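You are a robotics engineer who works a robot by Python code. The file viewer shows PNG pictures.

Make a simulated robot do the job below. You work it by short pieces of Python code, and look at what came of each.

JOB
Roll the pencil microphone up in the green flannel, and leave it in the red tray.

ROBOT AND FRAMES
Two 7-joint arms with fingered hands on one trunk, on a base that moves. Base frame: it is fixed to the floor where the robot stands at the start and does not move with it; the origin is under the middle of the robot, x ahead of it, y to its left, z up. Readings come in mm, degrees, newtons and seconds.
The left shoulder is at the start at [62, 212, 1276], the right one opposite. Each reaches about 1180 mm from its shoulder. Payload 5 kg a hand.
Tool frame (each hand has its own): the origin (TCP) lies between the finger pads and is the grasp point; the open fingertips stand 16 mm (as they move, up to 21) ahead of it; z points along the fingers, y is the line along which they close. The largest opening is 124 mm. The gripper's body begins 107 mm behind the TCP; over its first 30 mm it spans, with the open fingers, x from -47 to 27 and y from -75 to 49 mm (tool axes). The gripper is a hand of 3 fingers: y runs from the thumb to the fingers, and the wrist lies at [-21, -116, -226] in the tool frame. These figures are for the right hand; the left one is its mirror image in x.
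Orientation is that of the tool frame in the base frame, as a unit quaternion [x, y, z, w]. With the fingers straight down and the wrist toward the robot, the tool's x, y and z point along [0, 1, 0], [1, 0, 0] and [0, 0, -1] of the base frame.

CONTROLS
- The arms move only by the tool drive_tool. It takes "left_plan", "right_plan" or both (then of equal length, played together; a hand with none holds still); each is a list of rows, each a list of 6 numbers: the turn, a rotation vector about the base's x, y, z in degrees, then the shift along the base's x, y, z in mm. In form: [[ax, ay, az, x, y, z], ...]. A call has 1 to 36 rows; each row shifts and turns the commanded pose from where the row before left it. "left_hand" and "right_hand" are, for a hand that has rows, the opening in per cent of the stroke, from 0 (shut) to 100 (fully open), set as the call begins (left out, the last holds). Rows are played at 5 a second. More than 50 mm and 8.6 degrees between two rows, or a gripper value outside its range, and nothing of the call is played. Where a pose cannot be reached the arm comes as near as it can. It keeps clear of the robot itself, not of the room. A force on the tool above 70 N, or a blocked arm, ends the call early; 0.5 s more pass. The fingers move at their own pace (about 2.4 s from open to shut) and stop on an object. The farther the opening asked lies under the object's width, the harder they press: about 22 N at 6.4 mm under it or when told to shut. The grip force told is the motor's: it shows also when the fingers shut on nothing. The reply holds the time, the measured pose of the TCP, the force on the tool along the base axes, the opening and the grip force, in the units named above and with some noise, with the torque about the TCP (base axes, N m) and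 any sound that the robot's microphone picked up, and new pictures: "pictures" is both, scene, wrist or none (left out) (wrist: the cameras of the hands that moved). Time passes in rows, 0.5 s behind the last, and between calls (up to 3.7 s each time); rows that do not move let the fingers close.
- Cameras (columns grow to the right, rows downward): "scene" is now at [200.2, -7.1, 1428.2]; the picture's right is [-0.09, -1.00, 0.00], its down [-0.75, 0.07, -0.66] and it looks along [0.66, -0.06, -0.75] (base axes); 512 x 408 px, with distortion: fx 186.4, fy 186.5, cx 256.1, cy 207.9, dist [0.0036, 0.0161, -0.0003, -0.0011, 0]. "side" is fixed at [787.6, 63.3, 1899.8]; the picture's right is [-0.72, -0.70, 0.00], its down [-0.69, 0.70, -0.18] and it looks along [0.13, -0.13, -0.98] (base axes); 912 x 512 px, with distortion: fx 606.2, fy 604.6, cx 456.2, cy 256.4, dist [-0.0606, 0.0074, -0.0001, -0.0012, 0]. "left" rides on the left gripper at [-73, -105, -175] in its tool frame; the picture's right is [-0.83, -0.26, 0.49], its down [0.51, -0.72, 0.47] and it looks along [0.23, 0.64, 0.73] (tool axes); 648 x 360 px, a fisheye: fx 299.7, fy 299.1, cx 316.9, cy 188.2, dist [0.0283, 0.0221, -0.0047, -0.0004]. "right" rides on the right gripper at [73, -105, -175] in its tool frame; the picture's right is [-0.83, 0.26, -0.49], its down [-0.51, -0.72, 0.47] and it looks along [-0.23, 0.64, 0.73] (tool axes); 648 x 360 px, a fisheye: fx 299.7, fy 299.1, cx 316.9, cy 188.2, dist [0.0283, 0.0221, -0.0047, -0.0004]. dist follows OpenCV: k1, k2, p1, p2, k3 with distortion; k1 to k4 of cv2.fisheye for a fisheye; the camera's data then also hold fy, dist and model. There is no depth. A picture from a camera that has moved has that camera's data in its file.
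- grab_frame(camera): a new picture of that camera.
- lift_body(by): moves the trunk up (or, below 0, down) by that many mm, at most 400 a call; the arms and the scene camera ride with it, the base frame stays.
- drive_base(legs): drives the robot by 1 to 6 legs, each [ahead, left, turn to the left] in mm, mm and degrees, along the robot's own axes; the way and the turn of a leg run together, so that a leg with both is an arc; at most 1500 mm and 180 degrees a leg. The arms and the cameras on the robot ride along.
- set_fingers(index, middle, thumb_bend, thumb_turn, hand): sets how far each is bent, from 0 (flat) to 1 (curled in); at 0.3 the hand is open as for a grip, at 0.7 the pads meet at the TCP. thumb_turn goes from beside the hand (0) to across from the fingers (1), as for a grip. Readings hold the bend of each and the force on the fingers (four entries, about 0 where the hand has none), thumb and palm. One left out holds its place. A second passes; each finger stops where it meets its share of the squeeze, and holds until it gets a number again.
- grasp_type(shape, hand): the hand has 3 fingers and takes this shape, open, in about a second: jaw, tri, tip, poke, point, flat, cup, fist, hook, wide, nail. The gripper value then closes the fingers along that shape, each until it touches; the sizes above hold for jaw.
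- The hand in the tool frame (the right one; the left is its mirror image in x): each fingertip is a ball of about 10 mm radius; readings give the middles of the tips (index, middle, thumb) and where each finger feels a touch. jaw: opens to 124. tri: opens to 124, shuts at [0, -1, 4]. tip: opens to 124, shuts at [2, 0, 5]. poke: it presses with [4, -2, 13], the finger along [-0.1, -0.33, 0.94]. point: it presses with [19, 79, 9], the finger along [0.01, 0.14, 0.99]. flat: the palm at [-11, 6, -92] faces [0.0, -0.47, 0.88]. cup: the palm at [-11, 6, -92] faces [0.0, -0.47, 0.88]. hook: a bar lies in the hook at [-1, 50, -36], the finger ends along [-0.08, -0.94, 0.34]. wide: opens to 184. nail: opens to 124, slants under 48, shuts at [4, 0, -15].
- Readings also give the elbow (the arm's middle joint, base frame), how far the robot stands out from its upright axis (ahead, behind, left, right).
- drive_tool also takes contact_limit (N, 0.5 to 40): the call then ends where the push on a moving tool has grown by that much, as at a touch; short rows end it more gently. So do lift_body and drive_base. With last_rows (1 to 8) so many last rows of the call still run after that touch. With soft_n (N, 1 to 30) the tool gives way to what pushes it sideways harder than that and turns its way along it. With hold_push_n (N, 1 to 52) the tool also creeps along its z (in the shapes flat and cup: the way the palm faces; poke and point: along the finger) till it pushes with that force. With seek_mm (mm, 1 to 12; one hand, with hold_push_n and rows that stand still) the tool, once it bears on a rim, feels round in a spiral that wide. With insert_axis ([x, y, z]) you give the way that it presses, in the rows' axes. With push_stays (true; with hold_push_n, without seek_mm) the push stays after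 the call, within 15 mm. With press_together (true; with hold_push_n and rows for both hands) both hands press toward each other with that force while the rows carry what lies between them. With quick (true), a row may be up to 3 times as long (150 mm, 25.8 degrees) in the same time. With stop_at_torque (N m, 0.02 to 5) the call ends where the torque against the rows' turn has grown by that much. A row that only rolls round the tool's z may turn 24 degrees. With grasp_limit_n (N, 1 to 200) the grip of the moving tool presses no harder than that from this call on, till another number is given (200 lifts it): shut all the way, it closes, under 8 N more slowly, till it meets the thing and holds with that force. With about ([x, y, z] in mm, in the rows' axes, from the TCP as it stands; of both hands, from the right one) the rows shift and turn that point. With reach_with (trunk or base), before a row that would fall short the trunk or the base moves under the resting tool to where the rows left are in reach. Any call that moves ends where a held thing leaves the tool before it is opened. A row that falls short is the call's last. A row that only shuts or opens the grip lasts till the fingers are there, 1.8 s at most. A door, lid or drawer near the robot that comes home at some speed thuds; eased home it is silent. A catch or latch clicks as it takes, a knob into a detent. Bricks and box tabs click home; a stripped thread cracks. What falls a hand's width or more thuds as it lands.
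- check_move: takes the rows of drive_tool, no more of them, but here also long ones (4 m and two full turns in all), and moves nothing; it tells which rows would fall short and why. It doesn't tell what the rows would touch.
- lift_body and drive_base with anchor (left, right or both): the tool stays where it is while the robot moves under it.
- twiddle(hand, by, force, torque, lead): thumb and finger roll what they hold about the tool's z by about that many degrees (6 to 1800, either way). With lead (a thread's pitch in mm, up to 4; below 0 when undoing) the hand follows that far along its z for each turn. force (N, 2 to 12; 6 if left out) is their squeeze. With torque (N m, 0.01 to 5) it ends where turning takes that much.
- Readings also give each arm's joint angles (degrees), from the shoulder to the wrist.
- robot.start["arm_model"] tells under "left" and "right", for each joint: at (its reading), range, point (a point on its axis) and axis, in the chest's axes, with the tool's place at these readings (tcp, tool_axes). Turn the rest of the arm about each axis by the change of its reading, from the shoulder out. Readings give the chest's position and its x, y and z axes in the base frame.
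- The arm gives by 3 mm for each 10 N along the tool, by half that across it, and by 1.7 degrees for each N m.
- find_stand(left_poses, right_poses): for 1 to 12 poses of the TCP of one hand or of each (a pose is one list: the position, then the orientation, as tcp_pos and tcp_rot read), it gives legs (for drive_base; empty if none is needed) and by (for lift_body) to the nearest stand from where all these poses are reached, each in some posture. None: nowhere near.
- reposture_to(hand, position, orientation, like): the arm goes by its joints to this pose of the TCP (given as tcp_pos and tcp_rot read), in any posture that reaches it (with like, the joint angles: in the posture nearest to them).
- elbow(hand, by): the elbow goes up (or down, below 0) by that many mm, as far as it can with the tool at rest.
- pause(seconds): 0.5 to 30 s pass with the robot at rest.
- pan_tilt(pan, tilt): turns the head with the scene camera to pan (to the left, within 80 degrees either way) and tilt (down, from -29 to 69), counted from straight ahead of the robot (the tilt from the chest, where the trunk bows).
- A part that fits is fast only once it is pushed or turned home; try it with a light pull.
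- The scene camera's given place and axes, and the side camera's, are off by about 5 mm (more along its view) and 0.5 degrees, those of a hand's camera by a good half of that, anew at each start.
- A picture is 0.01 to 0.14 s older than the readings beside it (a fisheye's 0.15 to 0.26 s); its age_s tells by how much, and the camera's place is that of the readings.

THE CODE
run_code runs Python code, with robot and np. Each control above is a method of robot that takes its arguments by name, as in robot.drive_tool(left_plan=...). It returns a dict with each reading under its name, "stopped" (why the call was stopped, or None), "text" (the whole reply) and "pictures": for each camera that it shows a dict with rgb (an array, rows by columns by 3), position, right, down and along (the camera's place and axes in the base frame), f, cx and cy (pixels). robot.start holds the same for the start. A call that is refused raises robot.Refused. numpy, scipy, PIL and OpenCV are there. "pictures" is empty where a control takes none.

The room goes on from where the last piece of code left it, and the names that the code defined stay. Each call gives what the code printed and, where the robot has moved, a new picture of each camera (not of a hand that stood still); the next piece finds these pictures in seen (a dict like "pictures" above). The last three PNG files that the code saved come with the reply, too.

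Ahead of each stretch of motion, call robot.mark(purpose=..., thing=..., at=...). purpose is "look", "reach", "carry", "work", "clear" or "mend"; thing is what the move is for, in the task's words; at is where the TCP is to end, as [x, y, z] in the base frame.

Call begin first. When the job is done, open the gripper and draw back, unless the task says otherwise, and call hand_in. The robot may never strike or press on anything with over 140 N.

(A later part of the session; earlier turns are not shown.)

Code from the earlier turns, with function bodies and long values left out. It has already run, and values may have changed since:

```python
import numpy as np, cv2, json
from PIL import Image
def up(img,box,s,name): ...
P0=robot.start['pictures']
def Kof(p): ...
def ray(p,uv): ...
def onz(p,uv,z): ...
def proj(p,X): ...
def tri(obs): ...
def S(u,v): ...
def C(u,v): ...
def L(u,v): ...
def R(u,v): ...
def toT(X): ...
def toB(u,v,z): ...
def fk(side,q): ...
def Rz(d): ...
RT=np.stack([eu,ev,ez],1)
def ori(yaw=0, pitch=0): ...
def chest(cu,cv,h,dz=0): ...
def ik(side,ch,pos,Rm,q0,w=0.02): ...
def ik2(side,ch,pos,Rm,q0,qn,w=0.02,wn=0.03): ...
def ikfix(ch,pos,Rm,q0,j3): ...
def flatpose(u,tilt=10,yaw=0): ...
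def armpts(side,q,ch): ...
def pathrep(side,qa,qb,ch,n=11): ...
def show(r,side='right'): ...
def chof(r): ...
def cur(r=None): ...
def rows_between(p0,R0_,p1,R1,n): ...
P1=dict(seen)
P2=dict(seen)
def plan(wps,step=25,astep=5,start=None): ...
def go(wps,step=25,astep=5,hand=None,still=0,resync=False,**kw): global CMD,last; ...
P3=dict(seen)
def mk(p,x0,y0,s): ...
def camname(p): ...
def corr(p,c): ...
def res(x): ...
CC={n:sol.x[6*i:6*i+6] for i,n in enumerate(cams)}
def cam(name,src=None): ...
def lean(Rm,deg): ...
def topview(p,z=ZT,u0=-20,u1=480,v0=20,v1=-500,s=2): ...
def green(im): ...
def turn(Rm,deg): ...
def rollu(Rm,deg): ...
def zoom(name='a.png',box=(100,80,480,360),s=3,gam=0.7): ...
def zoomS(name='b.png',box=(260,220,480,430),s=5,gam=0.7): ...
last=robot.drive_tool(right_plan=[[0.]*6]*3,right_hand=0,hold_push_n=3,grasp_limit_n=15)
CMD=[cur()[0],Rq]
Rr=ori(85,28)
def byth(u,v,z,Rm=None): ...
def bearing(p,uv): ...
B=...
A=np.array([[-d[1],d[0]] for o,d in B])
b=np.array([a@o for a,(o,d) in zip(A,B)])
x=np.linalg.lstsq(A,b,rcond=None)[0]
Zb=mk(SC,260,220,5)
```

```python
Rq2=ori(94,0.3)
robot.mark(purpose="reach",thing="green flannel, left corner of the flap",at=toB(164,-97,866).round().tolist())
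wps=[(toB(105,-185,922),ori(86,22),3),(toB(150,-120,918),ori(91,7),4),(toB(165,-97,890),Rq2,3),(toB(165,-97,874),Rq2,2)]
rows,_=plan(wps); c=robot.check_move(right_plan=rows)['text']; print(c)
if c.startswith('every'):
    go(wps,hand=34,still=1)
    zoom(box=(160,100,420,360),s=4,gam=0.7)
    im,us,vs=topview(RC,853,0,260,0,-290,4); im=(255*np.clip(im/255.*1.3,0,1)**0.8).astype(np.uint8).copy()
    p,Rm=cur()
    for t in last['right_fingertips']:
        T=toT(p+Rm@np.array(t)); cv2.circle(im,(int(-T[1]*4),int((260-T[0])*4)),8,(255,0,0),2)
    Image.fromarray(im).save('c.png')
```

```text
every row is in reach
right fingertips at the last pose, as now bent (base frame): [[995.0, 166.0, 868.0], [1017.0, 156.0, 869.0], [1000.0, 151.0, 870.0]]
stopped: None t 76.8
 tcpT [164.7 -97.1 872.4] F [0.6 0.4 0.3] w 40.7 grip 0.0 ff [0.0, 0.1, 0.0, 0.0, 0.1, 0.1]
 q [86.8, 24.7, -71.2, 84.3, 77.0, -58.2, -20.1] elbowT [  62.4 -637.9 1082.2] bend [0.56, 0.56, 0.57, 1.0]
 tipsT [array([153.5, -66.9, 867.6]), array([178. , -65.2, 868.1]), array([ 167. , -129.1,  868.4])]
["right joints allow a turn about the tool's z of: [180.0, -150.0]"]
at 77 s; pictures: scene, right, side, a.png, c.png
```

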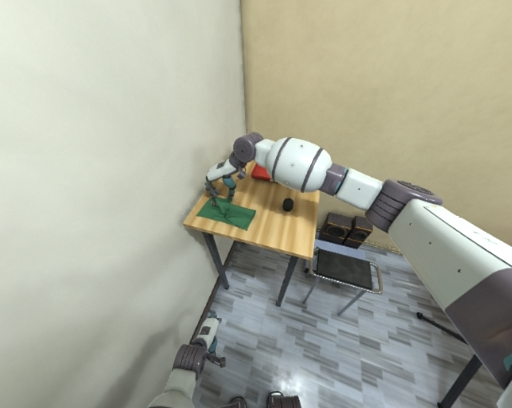

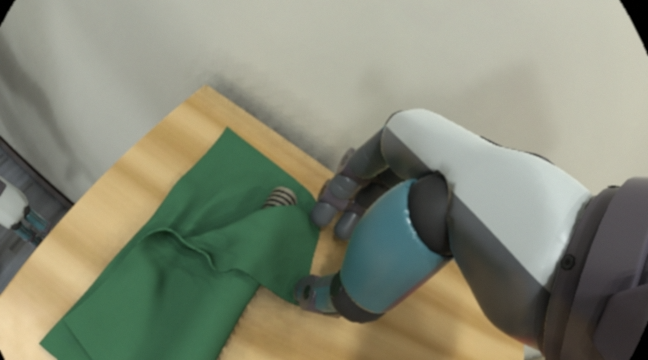

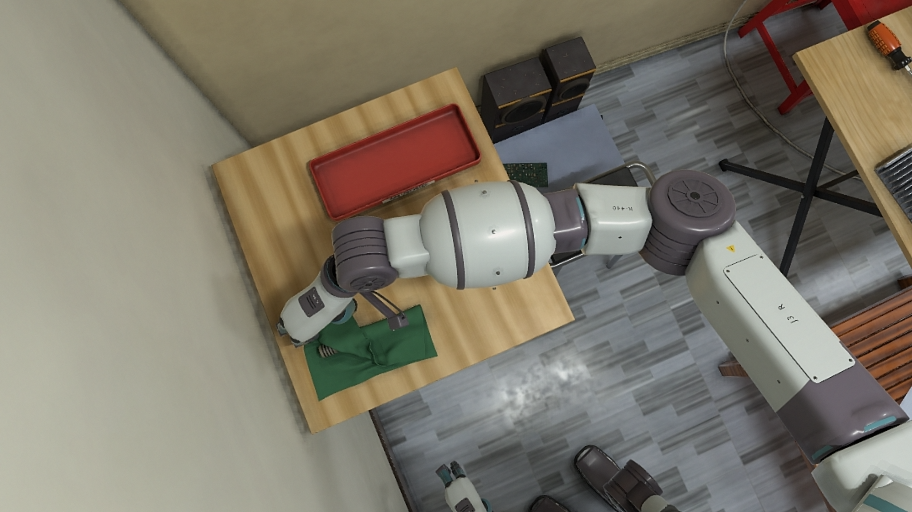

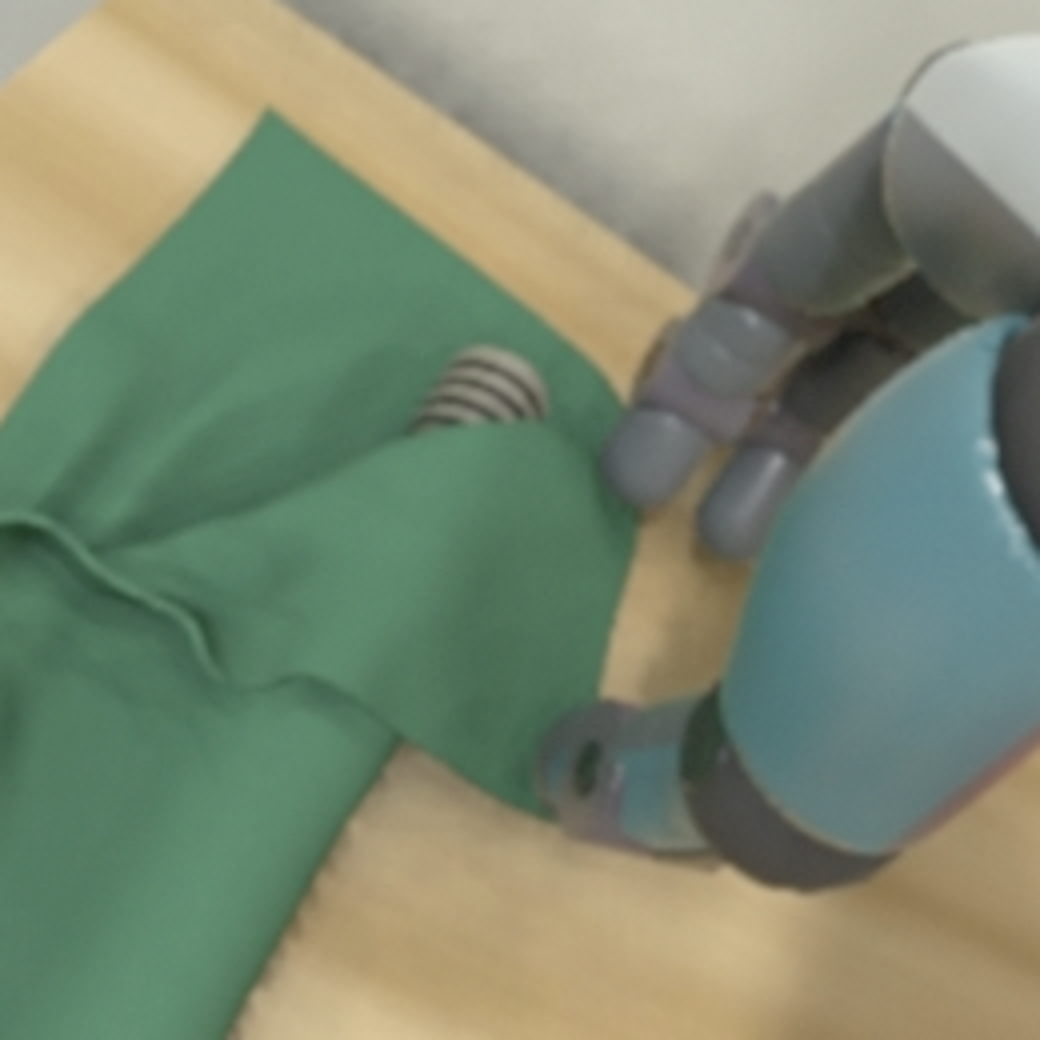

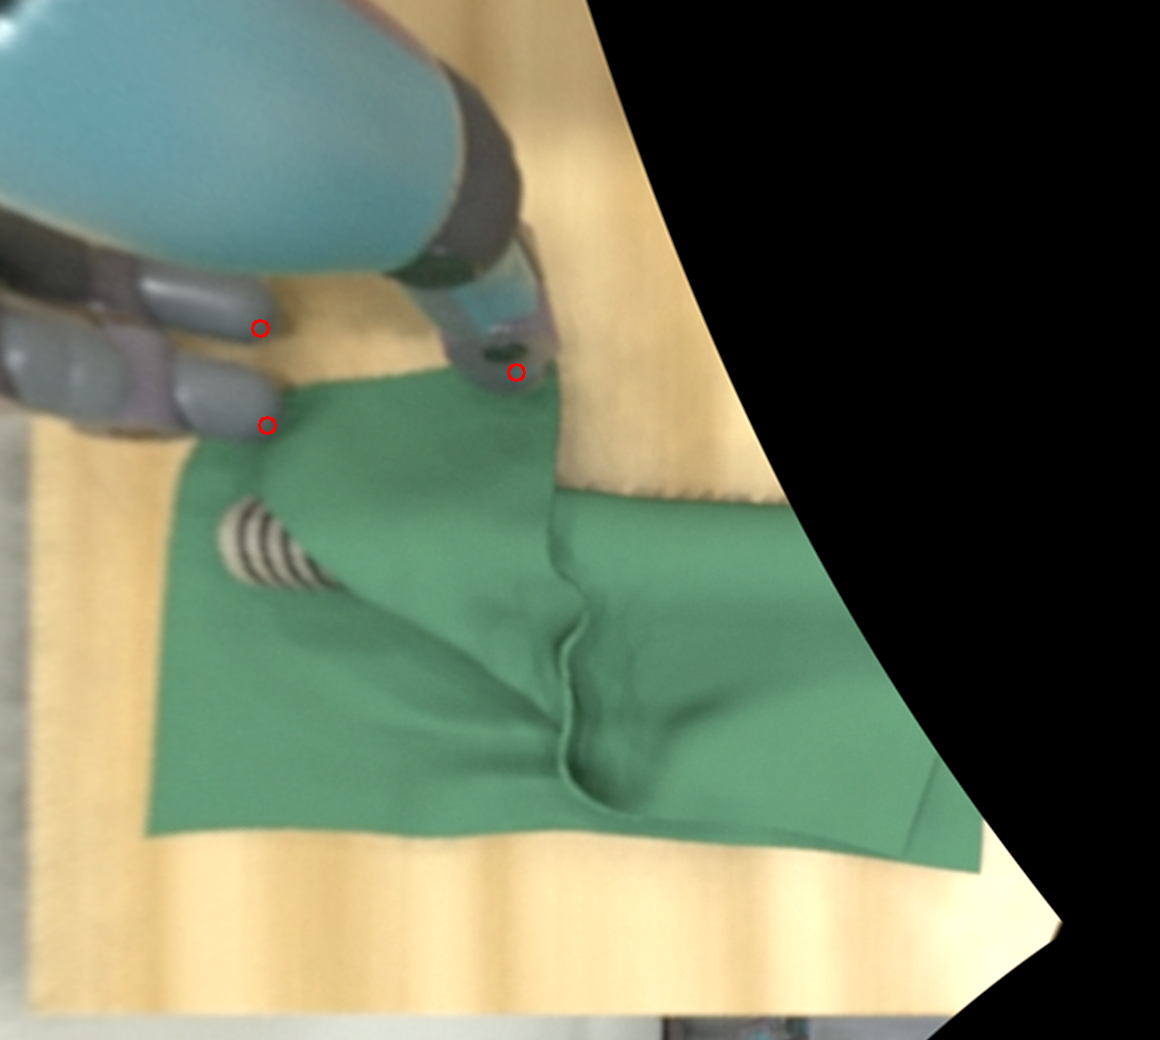

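```python
go([(toB(160.5,-99,869),Rq2,1),(toB(160.5,-99,866.5),Rq2,1)],still=3,hold_push_n=6); CMD=[cur()[0],Rq2]
print(np.array(last['right_moment'])@RT*1000)
robot.mark(purpose="work",thing="pinch up the green flannel's left corner",at=toB(160,-85,865).round().tolist())
dl=Rq2[:,1]*np.array([1,1,0])
last=robot.drive_tool(right_plan=[[0,0,0,*map(float,dl*4.5)]]*3+[[0.]*6]*2,right_hand=11,hold_push_n=6); show(last); CMD=[cur()[0],Rq2]
print(np.array(last['right_moment'])@RT*1000,last['right_fingertips'])
zoom(box=(200,150,420,340),s=5,gam=0.7); zoomS()
```

```text
stopped: None t 78.4
 tcpT [ 160.8 -100.4  865.8] F [1.2 0.5 7.6] w 40.8 grip 0.1 ff [0.1, 0.1, 0.0, 0.0, 2.6, 0.0]
 q [86.1, 24.9, -71.3, 84.8, 76.3, -57.9, -19.7] elbowT [  60.4 -638.7 1080.2] bend [0.56, 0.56, 0.57, 1.0]
 tipsT [array([149.6, -70.3, 861. ]), array([174. , -68.5, 861.5]), array([ 163.8, -132. ,  861.8])]
["right joints allow a turn about the tool's z of: [180.0, -150.0]"]
[-180.1   -8.7   70. ]
stopped: None t 79.9
 tcpT [160.3 -86.4 864.6] F [-0.5  0.4  4.2] w 13.4 grip 7.0 ff [0.1, 0.0, 0.1, 0.0, 0.0, 0.0]
 q [86.2, 23.3, -71.3, 83.3, 75.9, -57.7, -19.8] elbowT [  58.1 -625.4 1078.9] bend [0.7, 0.7, 0.66, 1.0]
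 tipsT [array([150.7, -75.7, 861.8]), array([174.4, -73.6, 862. ]), array([159.8, -95.4, 863.7])]
[ -5.9  40.8 -20. ] [[8.9, 11.3, 2.8], [-14.9, 11.8, 2.7], [1.1, -8.9, 0.8]]
at 80 s; pictures: scene, right, side, a.png, b.png
```

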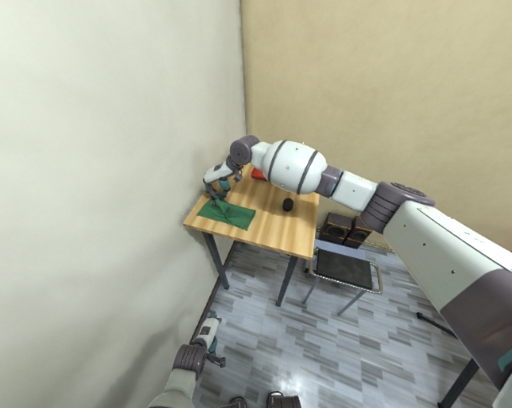

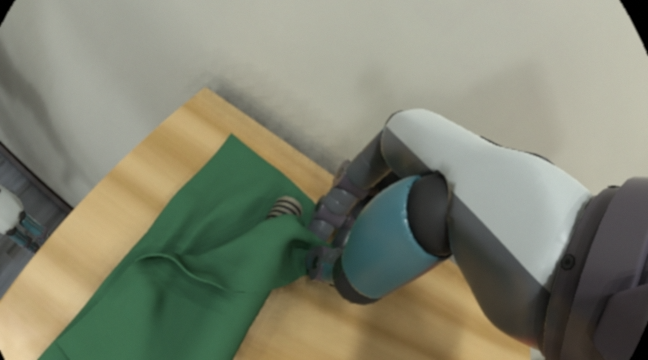

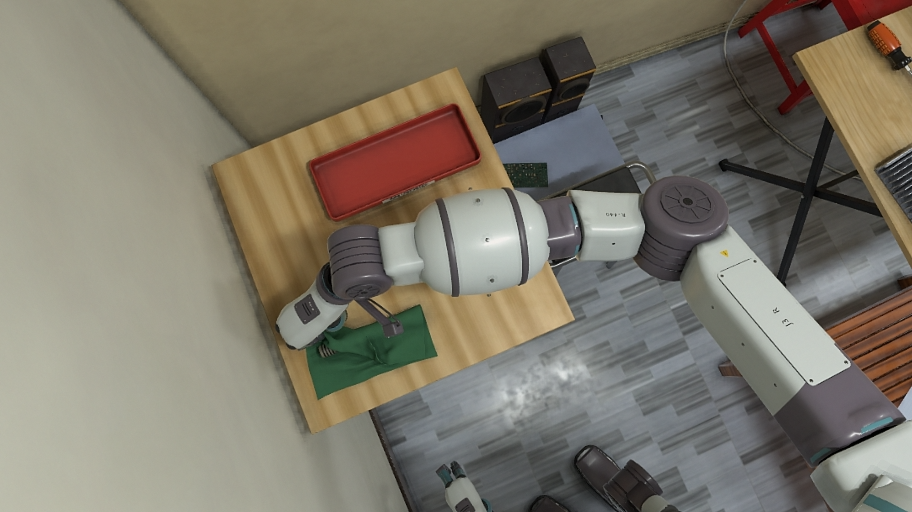

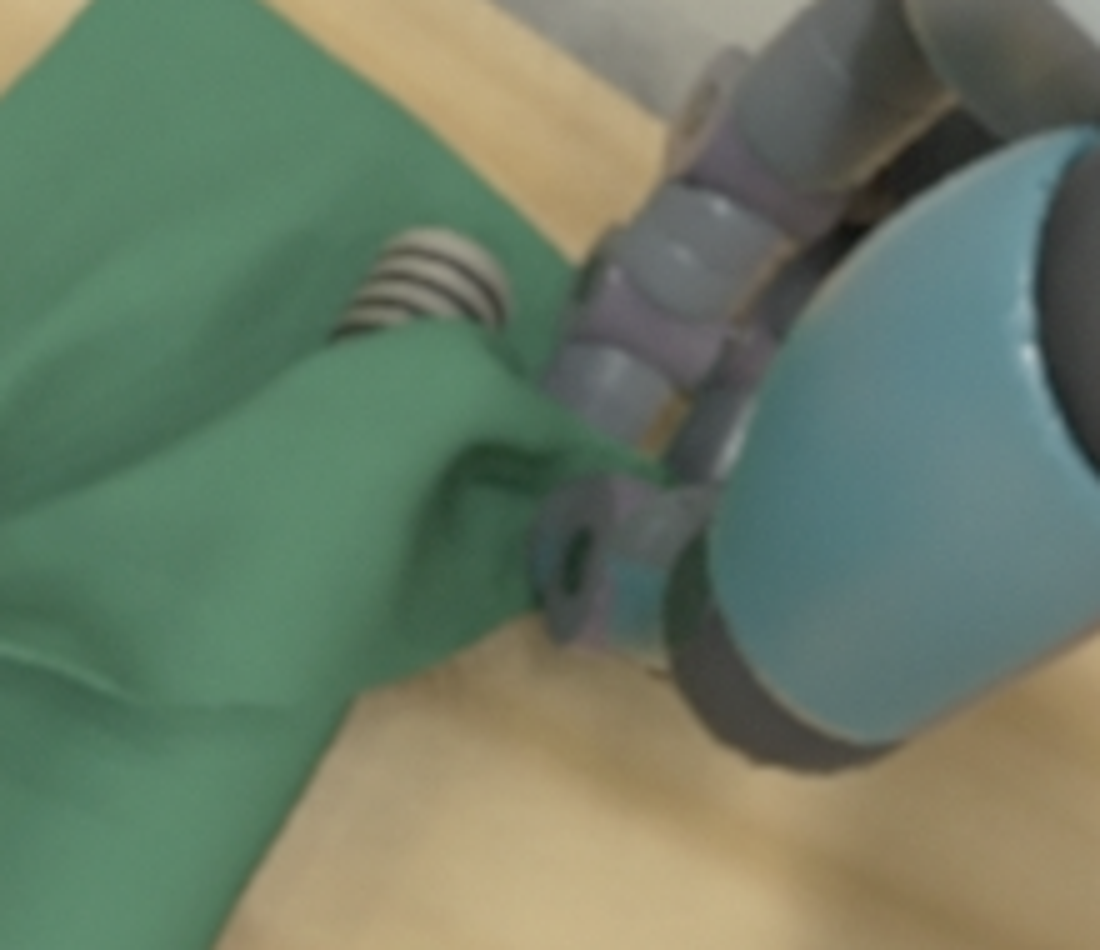

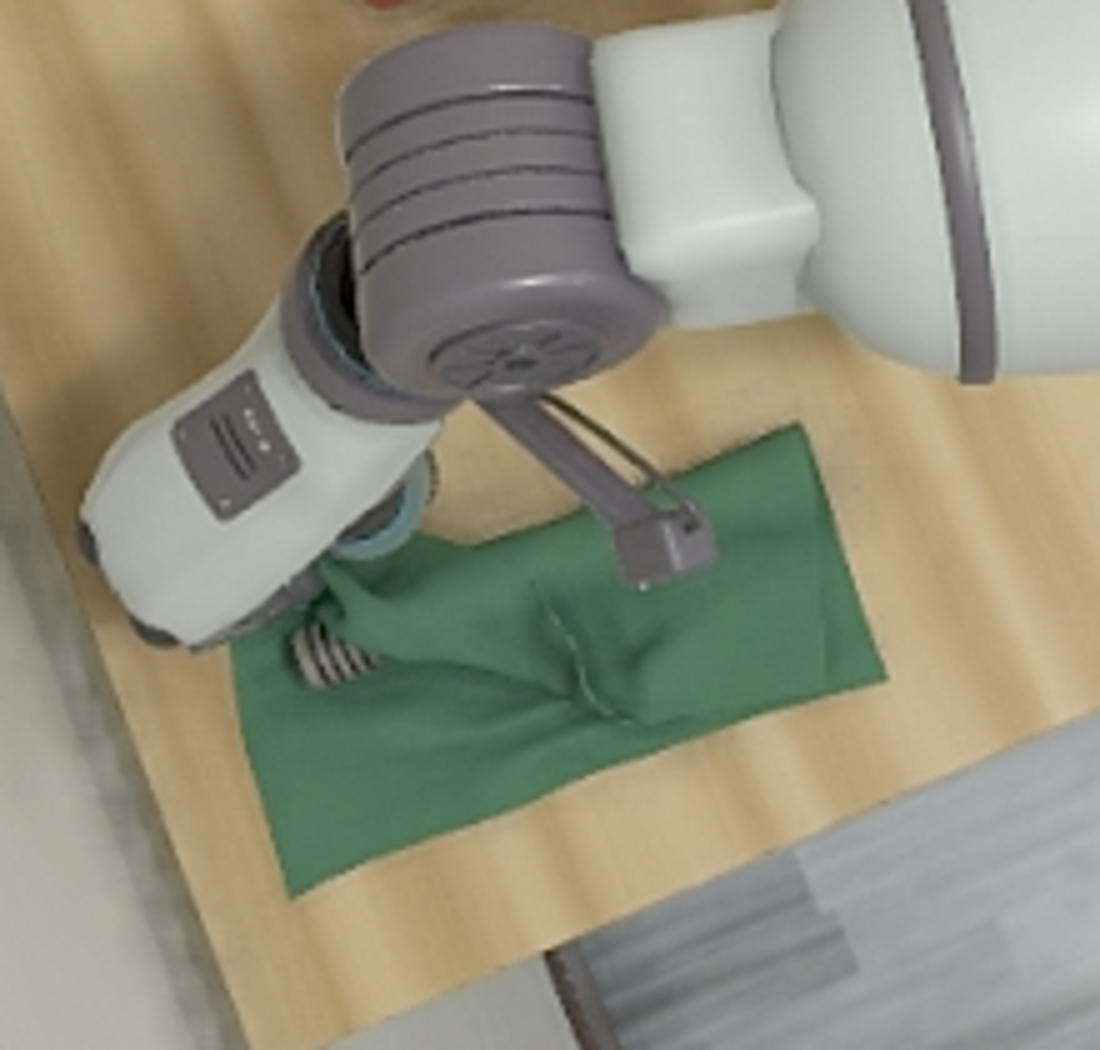

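```python
HP=np.array([[30,55,-45],[30,66,-80],[-37,66,-80],[-37,55,-45],[25,35,-15],[88,-105,-175],[-21,-116,-226]])
def vmax(p,Rm): return round(max(toT(p+Rm@h)[1] for h in HP))
wps=[(toB(158,-84,878),Rq2,2),(toB(146,-75,896),lean(ori(88,8),6),2),(toB(124,-64,905),lean(ori(80,16),14),2),(toB(103,-56,898),lean(ori(72,20),22),2),(toB(91,-53,884),lean(ori(68,22),26),2)]
print([vmax(w[0],w[1]) for w in wps])
rows,_=plan(wps); c=robot.check_move(right_plan=rows)['text']; print(c)
if c.startswith('every'):
    last=robot.drive_tool(right_plan=[[0.]*6]*3,right_hand=0,hold_push_n=3,grasp_limit_n=15); show(last); CMD=[cur()[0],Rq2]
    robot.mark(purpose="work",thing="turn the green flannel's left corner over the microphone",at=toB(91,-53,884).round().tolist())
    go(wps,still=1)
    zoom(box=(140,100,420,360),s=4,gam=0.7); zoomS()
```

```text
[-16, -20, -18, -12, -10]
every row is in reach
right fingertips at the last pose, as now bent (base frame): [[950.0, 241.0, 882.0], [966.0, 228.0, 891.0], [946.0, 221.0, 876.0]]
stopped: None t 81.2
 tcpT [159.6 -87.5 865.6] F [-0.4  0.2  1.9] w 7.8 grip 14.8 ff [0.0, 0.0, 0.0, 0.0, 0.0, 0.0]
 q [86.2, 23.3, -71.2, 83.4, 75.9, -57.8, -19.7] elbowT [  58.1 -625.4 1078.9] bend [0.7, 0.71, 0.68, 1.0]
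 tipsT [array([151.1, -77.3, 862. ]), array([173.4, -78.6, 863.3]), array([159.7, -93.6, 865.1])]
stopped: None t 83.8
 tcpT [ 90.4 -53.9 881.3] F [ 0.1 -0.5  1.1] w 7.1 grip 14.7 ff [0.0, 0.1, 0.1, 0.1, 0.0, 0.0]
 q [61.2, 23.5, -63.0, 109.4, -1.4, -46.3, 22.5] elbowT [ -49.1 -673.6  928.5] bend [0.7, 0.71, 0.68, 1.0]
 tipsT [array([ 86.7, -40.3, 880.3]), array([104.8, -51.7, 889.1]), array([ 89.5, -58.9, 877.8])]
["right joints allow a turn about the tool's z of: [160.0, -270.0]"]
at 84 s; pictures: scene, right, side, a.png, b.png
```

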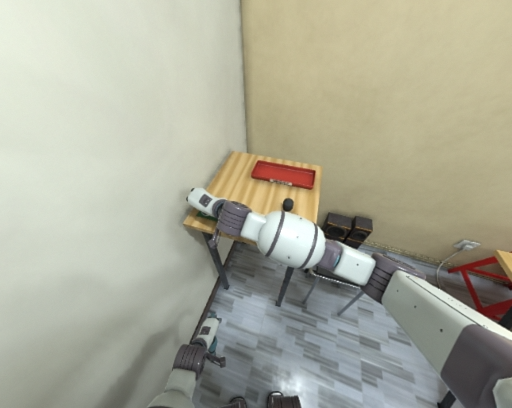

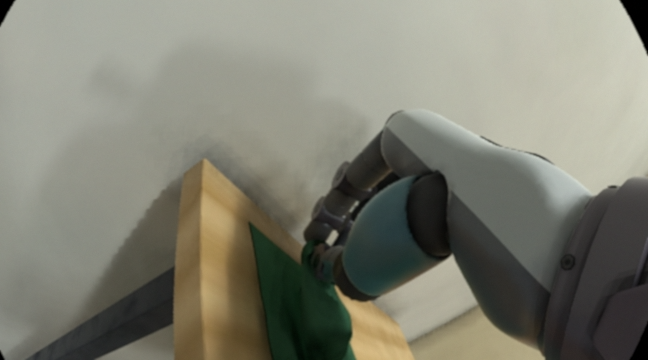

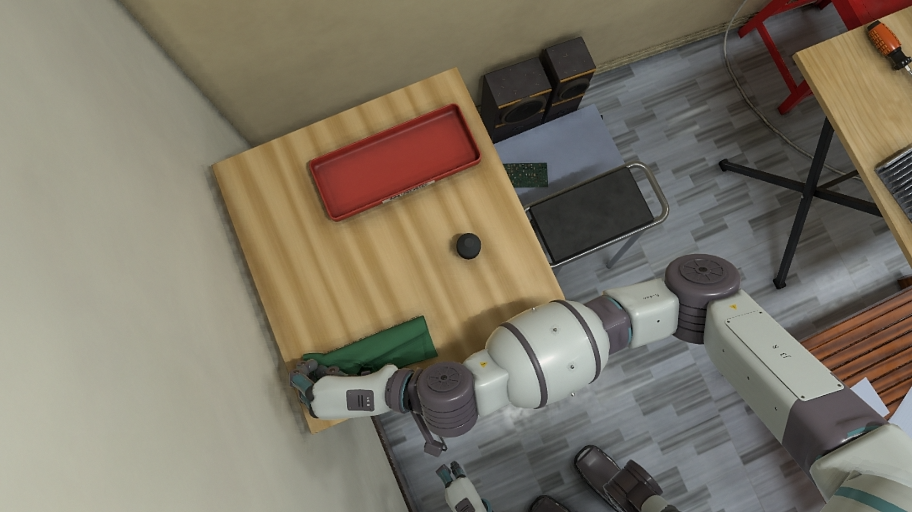

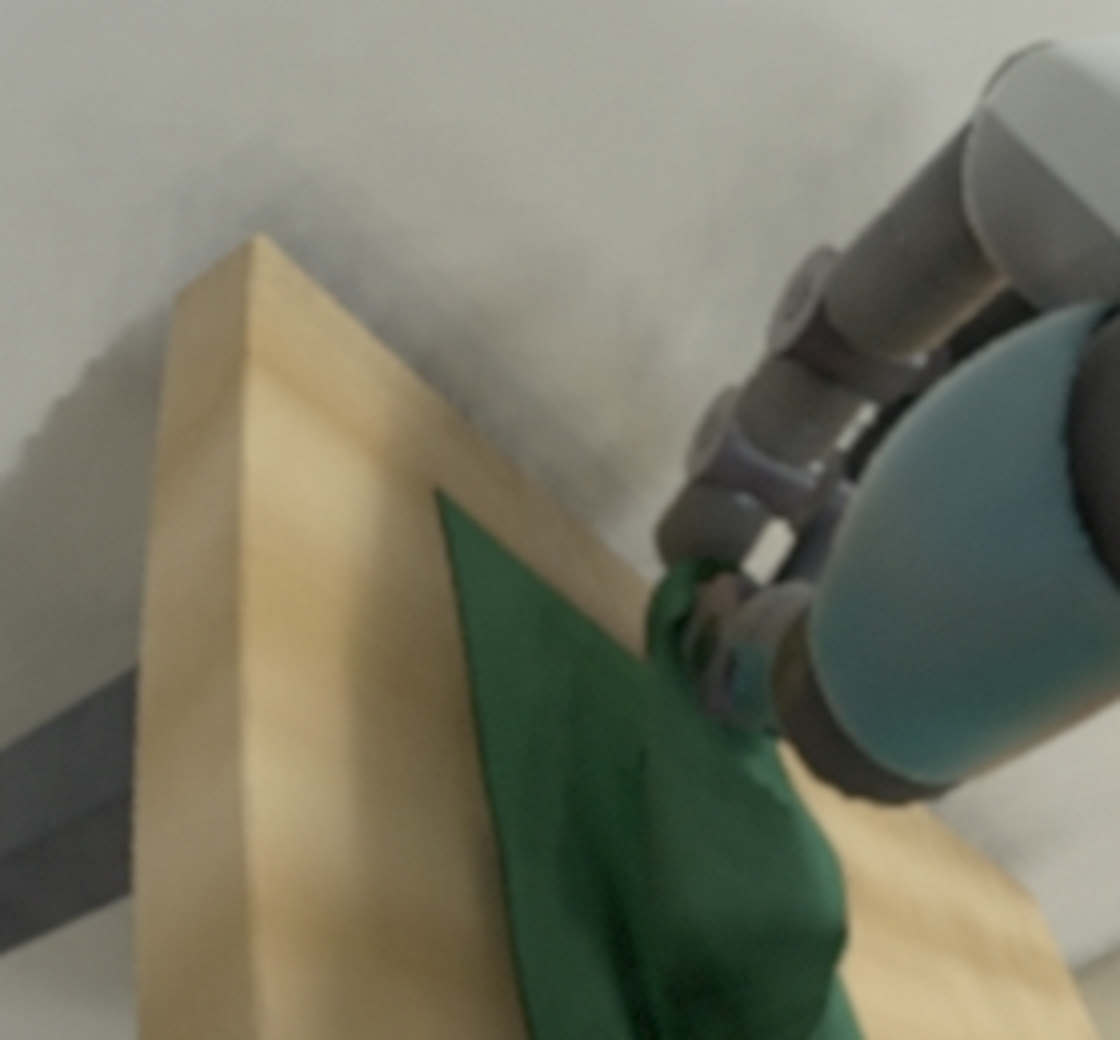

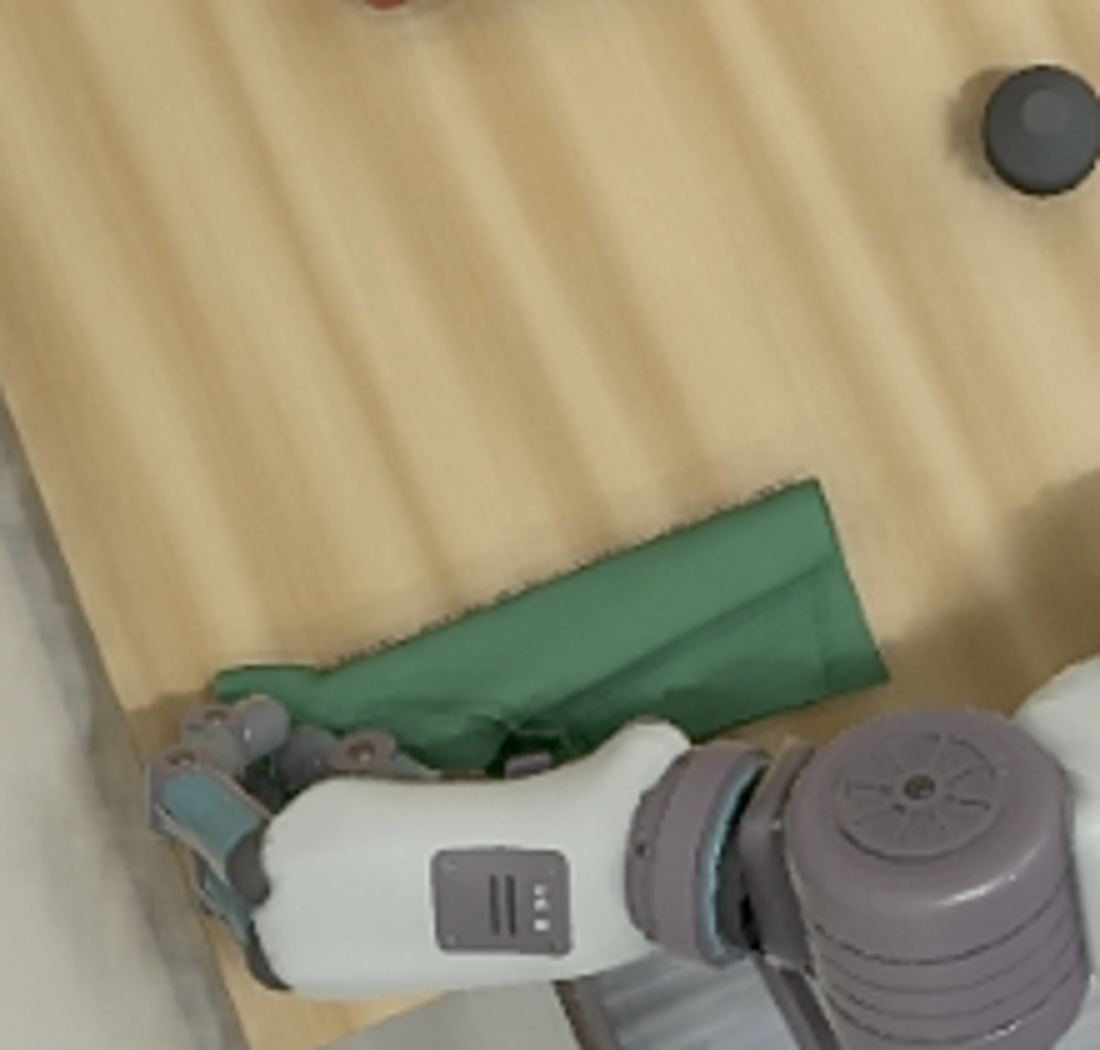

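```python
robot.mark(purpose="clear",thing="green flannel, left corner",at=toB(112,-125,935).round().tolist())
R_=CMD[1]
wps=[(toB(85,-54,885),R_,3),(toB(82,-57,900),R_,2),(toB(92,-85,925),lean(ori(60,12),12),4),(toB(115,-130,940),ori(40,2),5)]
rows,_=plan(wps); c=robot.check_move(right_plan=rows)['text']; print(c)
if c.startswith('every'):
    go(wps,hand=28,still=1)
    zoom(box=(100,140,460,360),s=3,gam=0.7); zoomS()
    im,us,vs=topview(RC,860,0,200,0,-290,4); Image.fromarray((255*np.clip(im/255.*1.3,0,1)**0.8).astype(np.uint8)).save('c.png')
```

```text
every row is in reach
right fingertips at the last pose, as now bent (base frame): [[951.0, 160.0, 934.0], [955.0, 136.0, 936.0], [936.0, 146.0, 937.0]]
stopped: None t 87.0
 tcpT [ 114.7 -130.5  937.6] F [0.4 1.  0.3] w 34.8 grip 0.1 ff [0.0, 0.1, 0.1, 0.0, 0.0, 0.0]
 q [67.8, 18.2, -49.4, 109.4, 23.6, -90.1, 39.2] elbowT [ -16.4 -619.4  962.4] bend [0.58, 0.59, 0.59, 1.0]
 tipsT [array([ 130. , -106.9,  934. ]), array([ 144.5, -123.7,  933.5]), array([  92.9, -149.1,  932.7])]
["right joints allow a turn about the tool's z of: [40.0, -220.0]"]
at 87 s; pictures: scene, right, side, a.png, b.png, c.png
```

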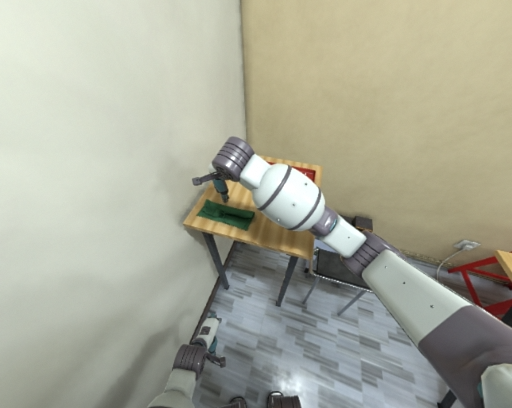

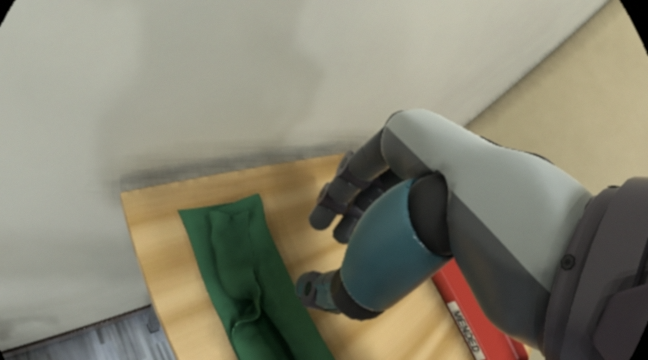

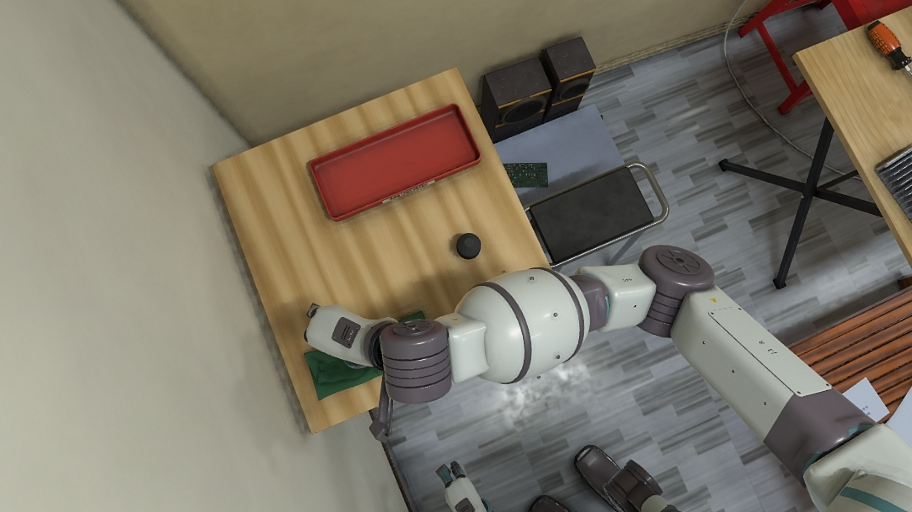

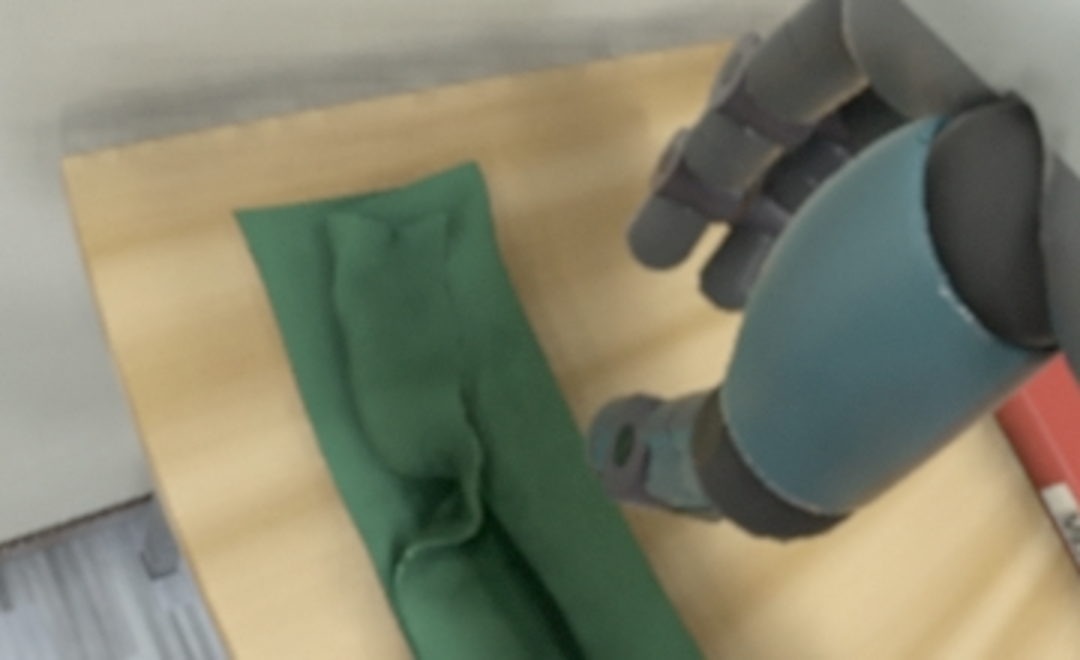

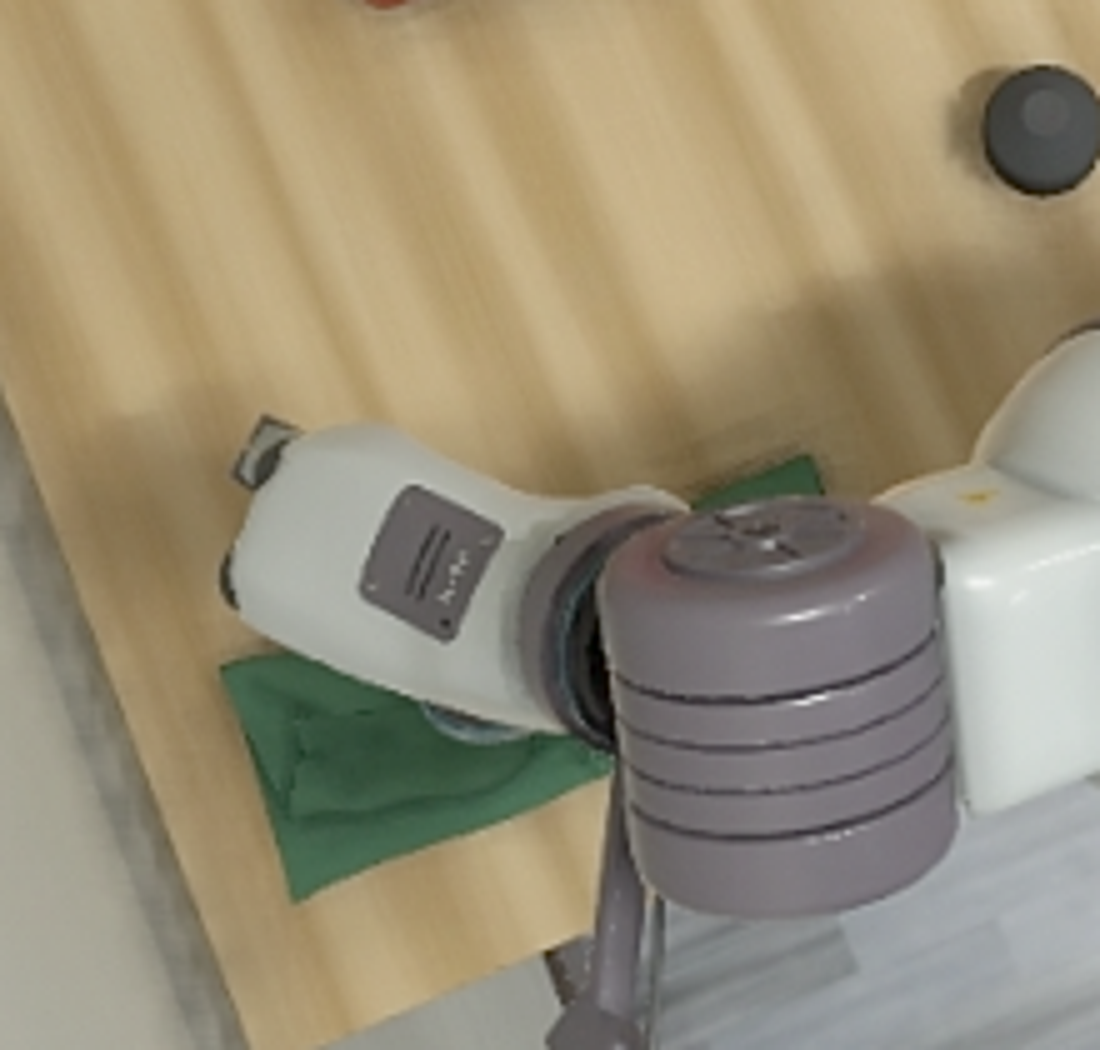

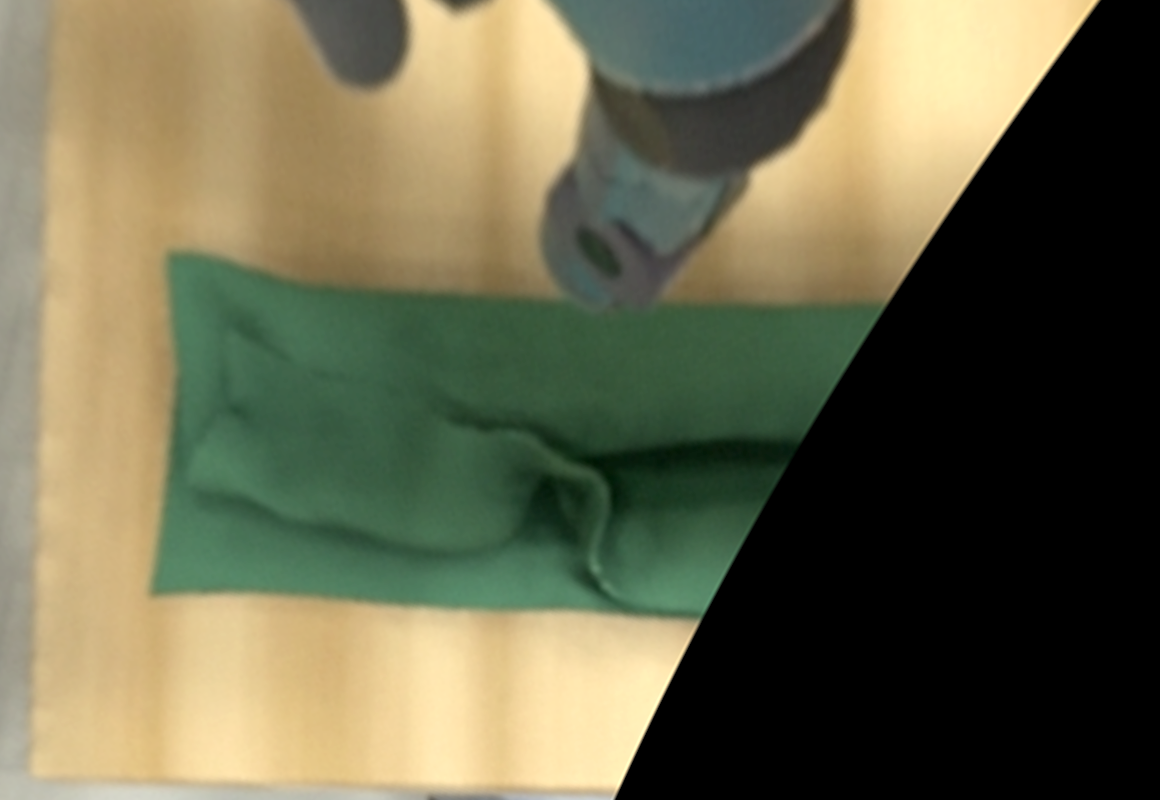

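```python
Zb=mk(SC,260,220,5); Za=mk(RC,100,140,3)
print('far silhouette side',toT(onz(*Zb(760,474),863)),toT(onz(*Zb(290,655),863)))
print('far silhouette right',[toT(onz(*Za(*uv),868)) for uv in[(530,335),(640,550),(700,655)]])
Rb=ori(-2,-1)
wps=[(toB(112,-141,915),ori(14,0),4),(toB(111,-145,895),Rb,3),(toB(111,-145,880),Rb,2)]
rows,_=plan(wps+[(toB(111,-145,866),Rb,2),(toB(111,-145,935),Rb,4),(toB(200,-145,870),Rb,6)]); c=robot.check_move(right_plan=rows)['text']; print(c)
robot.mark(purpose="reach",thing="pencil microphone in the green flannel",at=toB(111,-145,867).round().tolist())
if c.startswith('every'):
    go(wps,hand=27,still=1)
    zoom(box=(160,120,460,360),s=4,gam=0.6); zoomS()
```

```text
far silhouette side [ 121.8 -232.5  863. ] [128.9 -62.4 863. ]
far silhouette right [array([ 120.7, -106.1,  868. ]), array([ 118.9, -179.8,  868. ]), array([ 118.8, -217.2,  868. ])]
every row is in reach
right fingertips at the last pose, as now bent (base frame): [[1044.0, 98.0, 863.0], [1034.0, 77.0, 863.0], [989.0, 113.0, 865.0]]
stopped: None t 89.3
 tcpT [ 110.5 -144.6  879.6] F [-0.9 -0.2  0.3] w 33.7 grip 0.0 ff [0.0, 0.0, 0.0, 0.0, 0.0, 0.1]
 q [65.3, 11.3, -53.5, 103.6, 5.1, -110.3, 73.1] elbowT [ -46.9 -570.2  934.3] bend [0.59, 0.59, 0.59, 1.0]
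 tipsT [array([ 136.9, -137.5,  874.1]), array([ 136.3, -160.4,  874. ]), array([  82.5, -143.9,  875.9])]
["right joints allow a turn about the tool's z of: [10.0, -260.0]"]
at 89 s; pictures: scene, right, side, a.png, b.png
```

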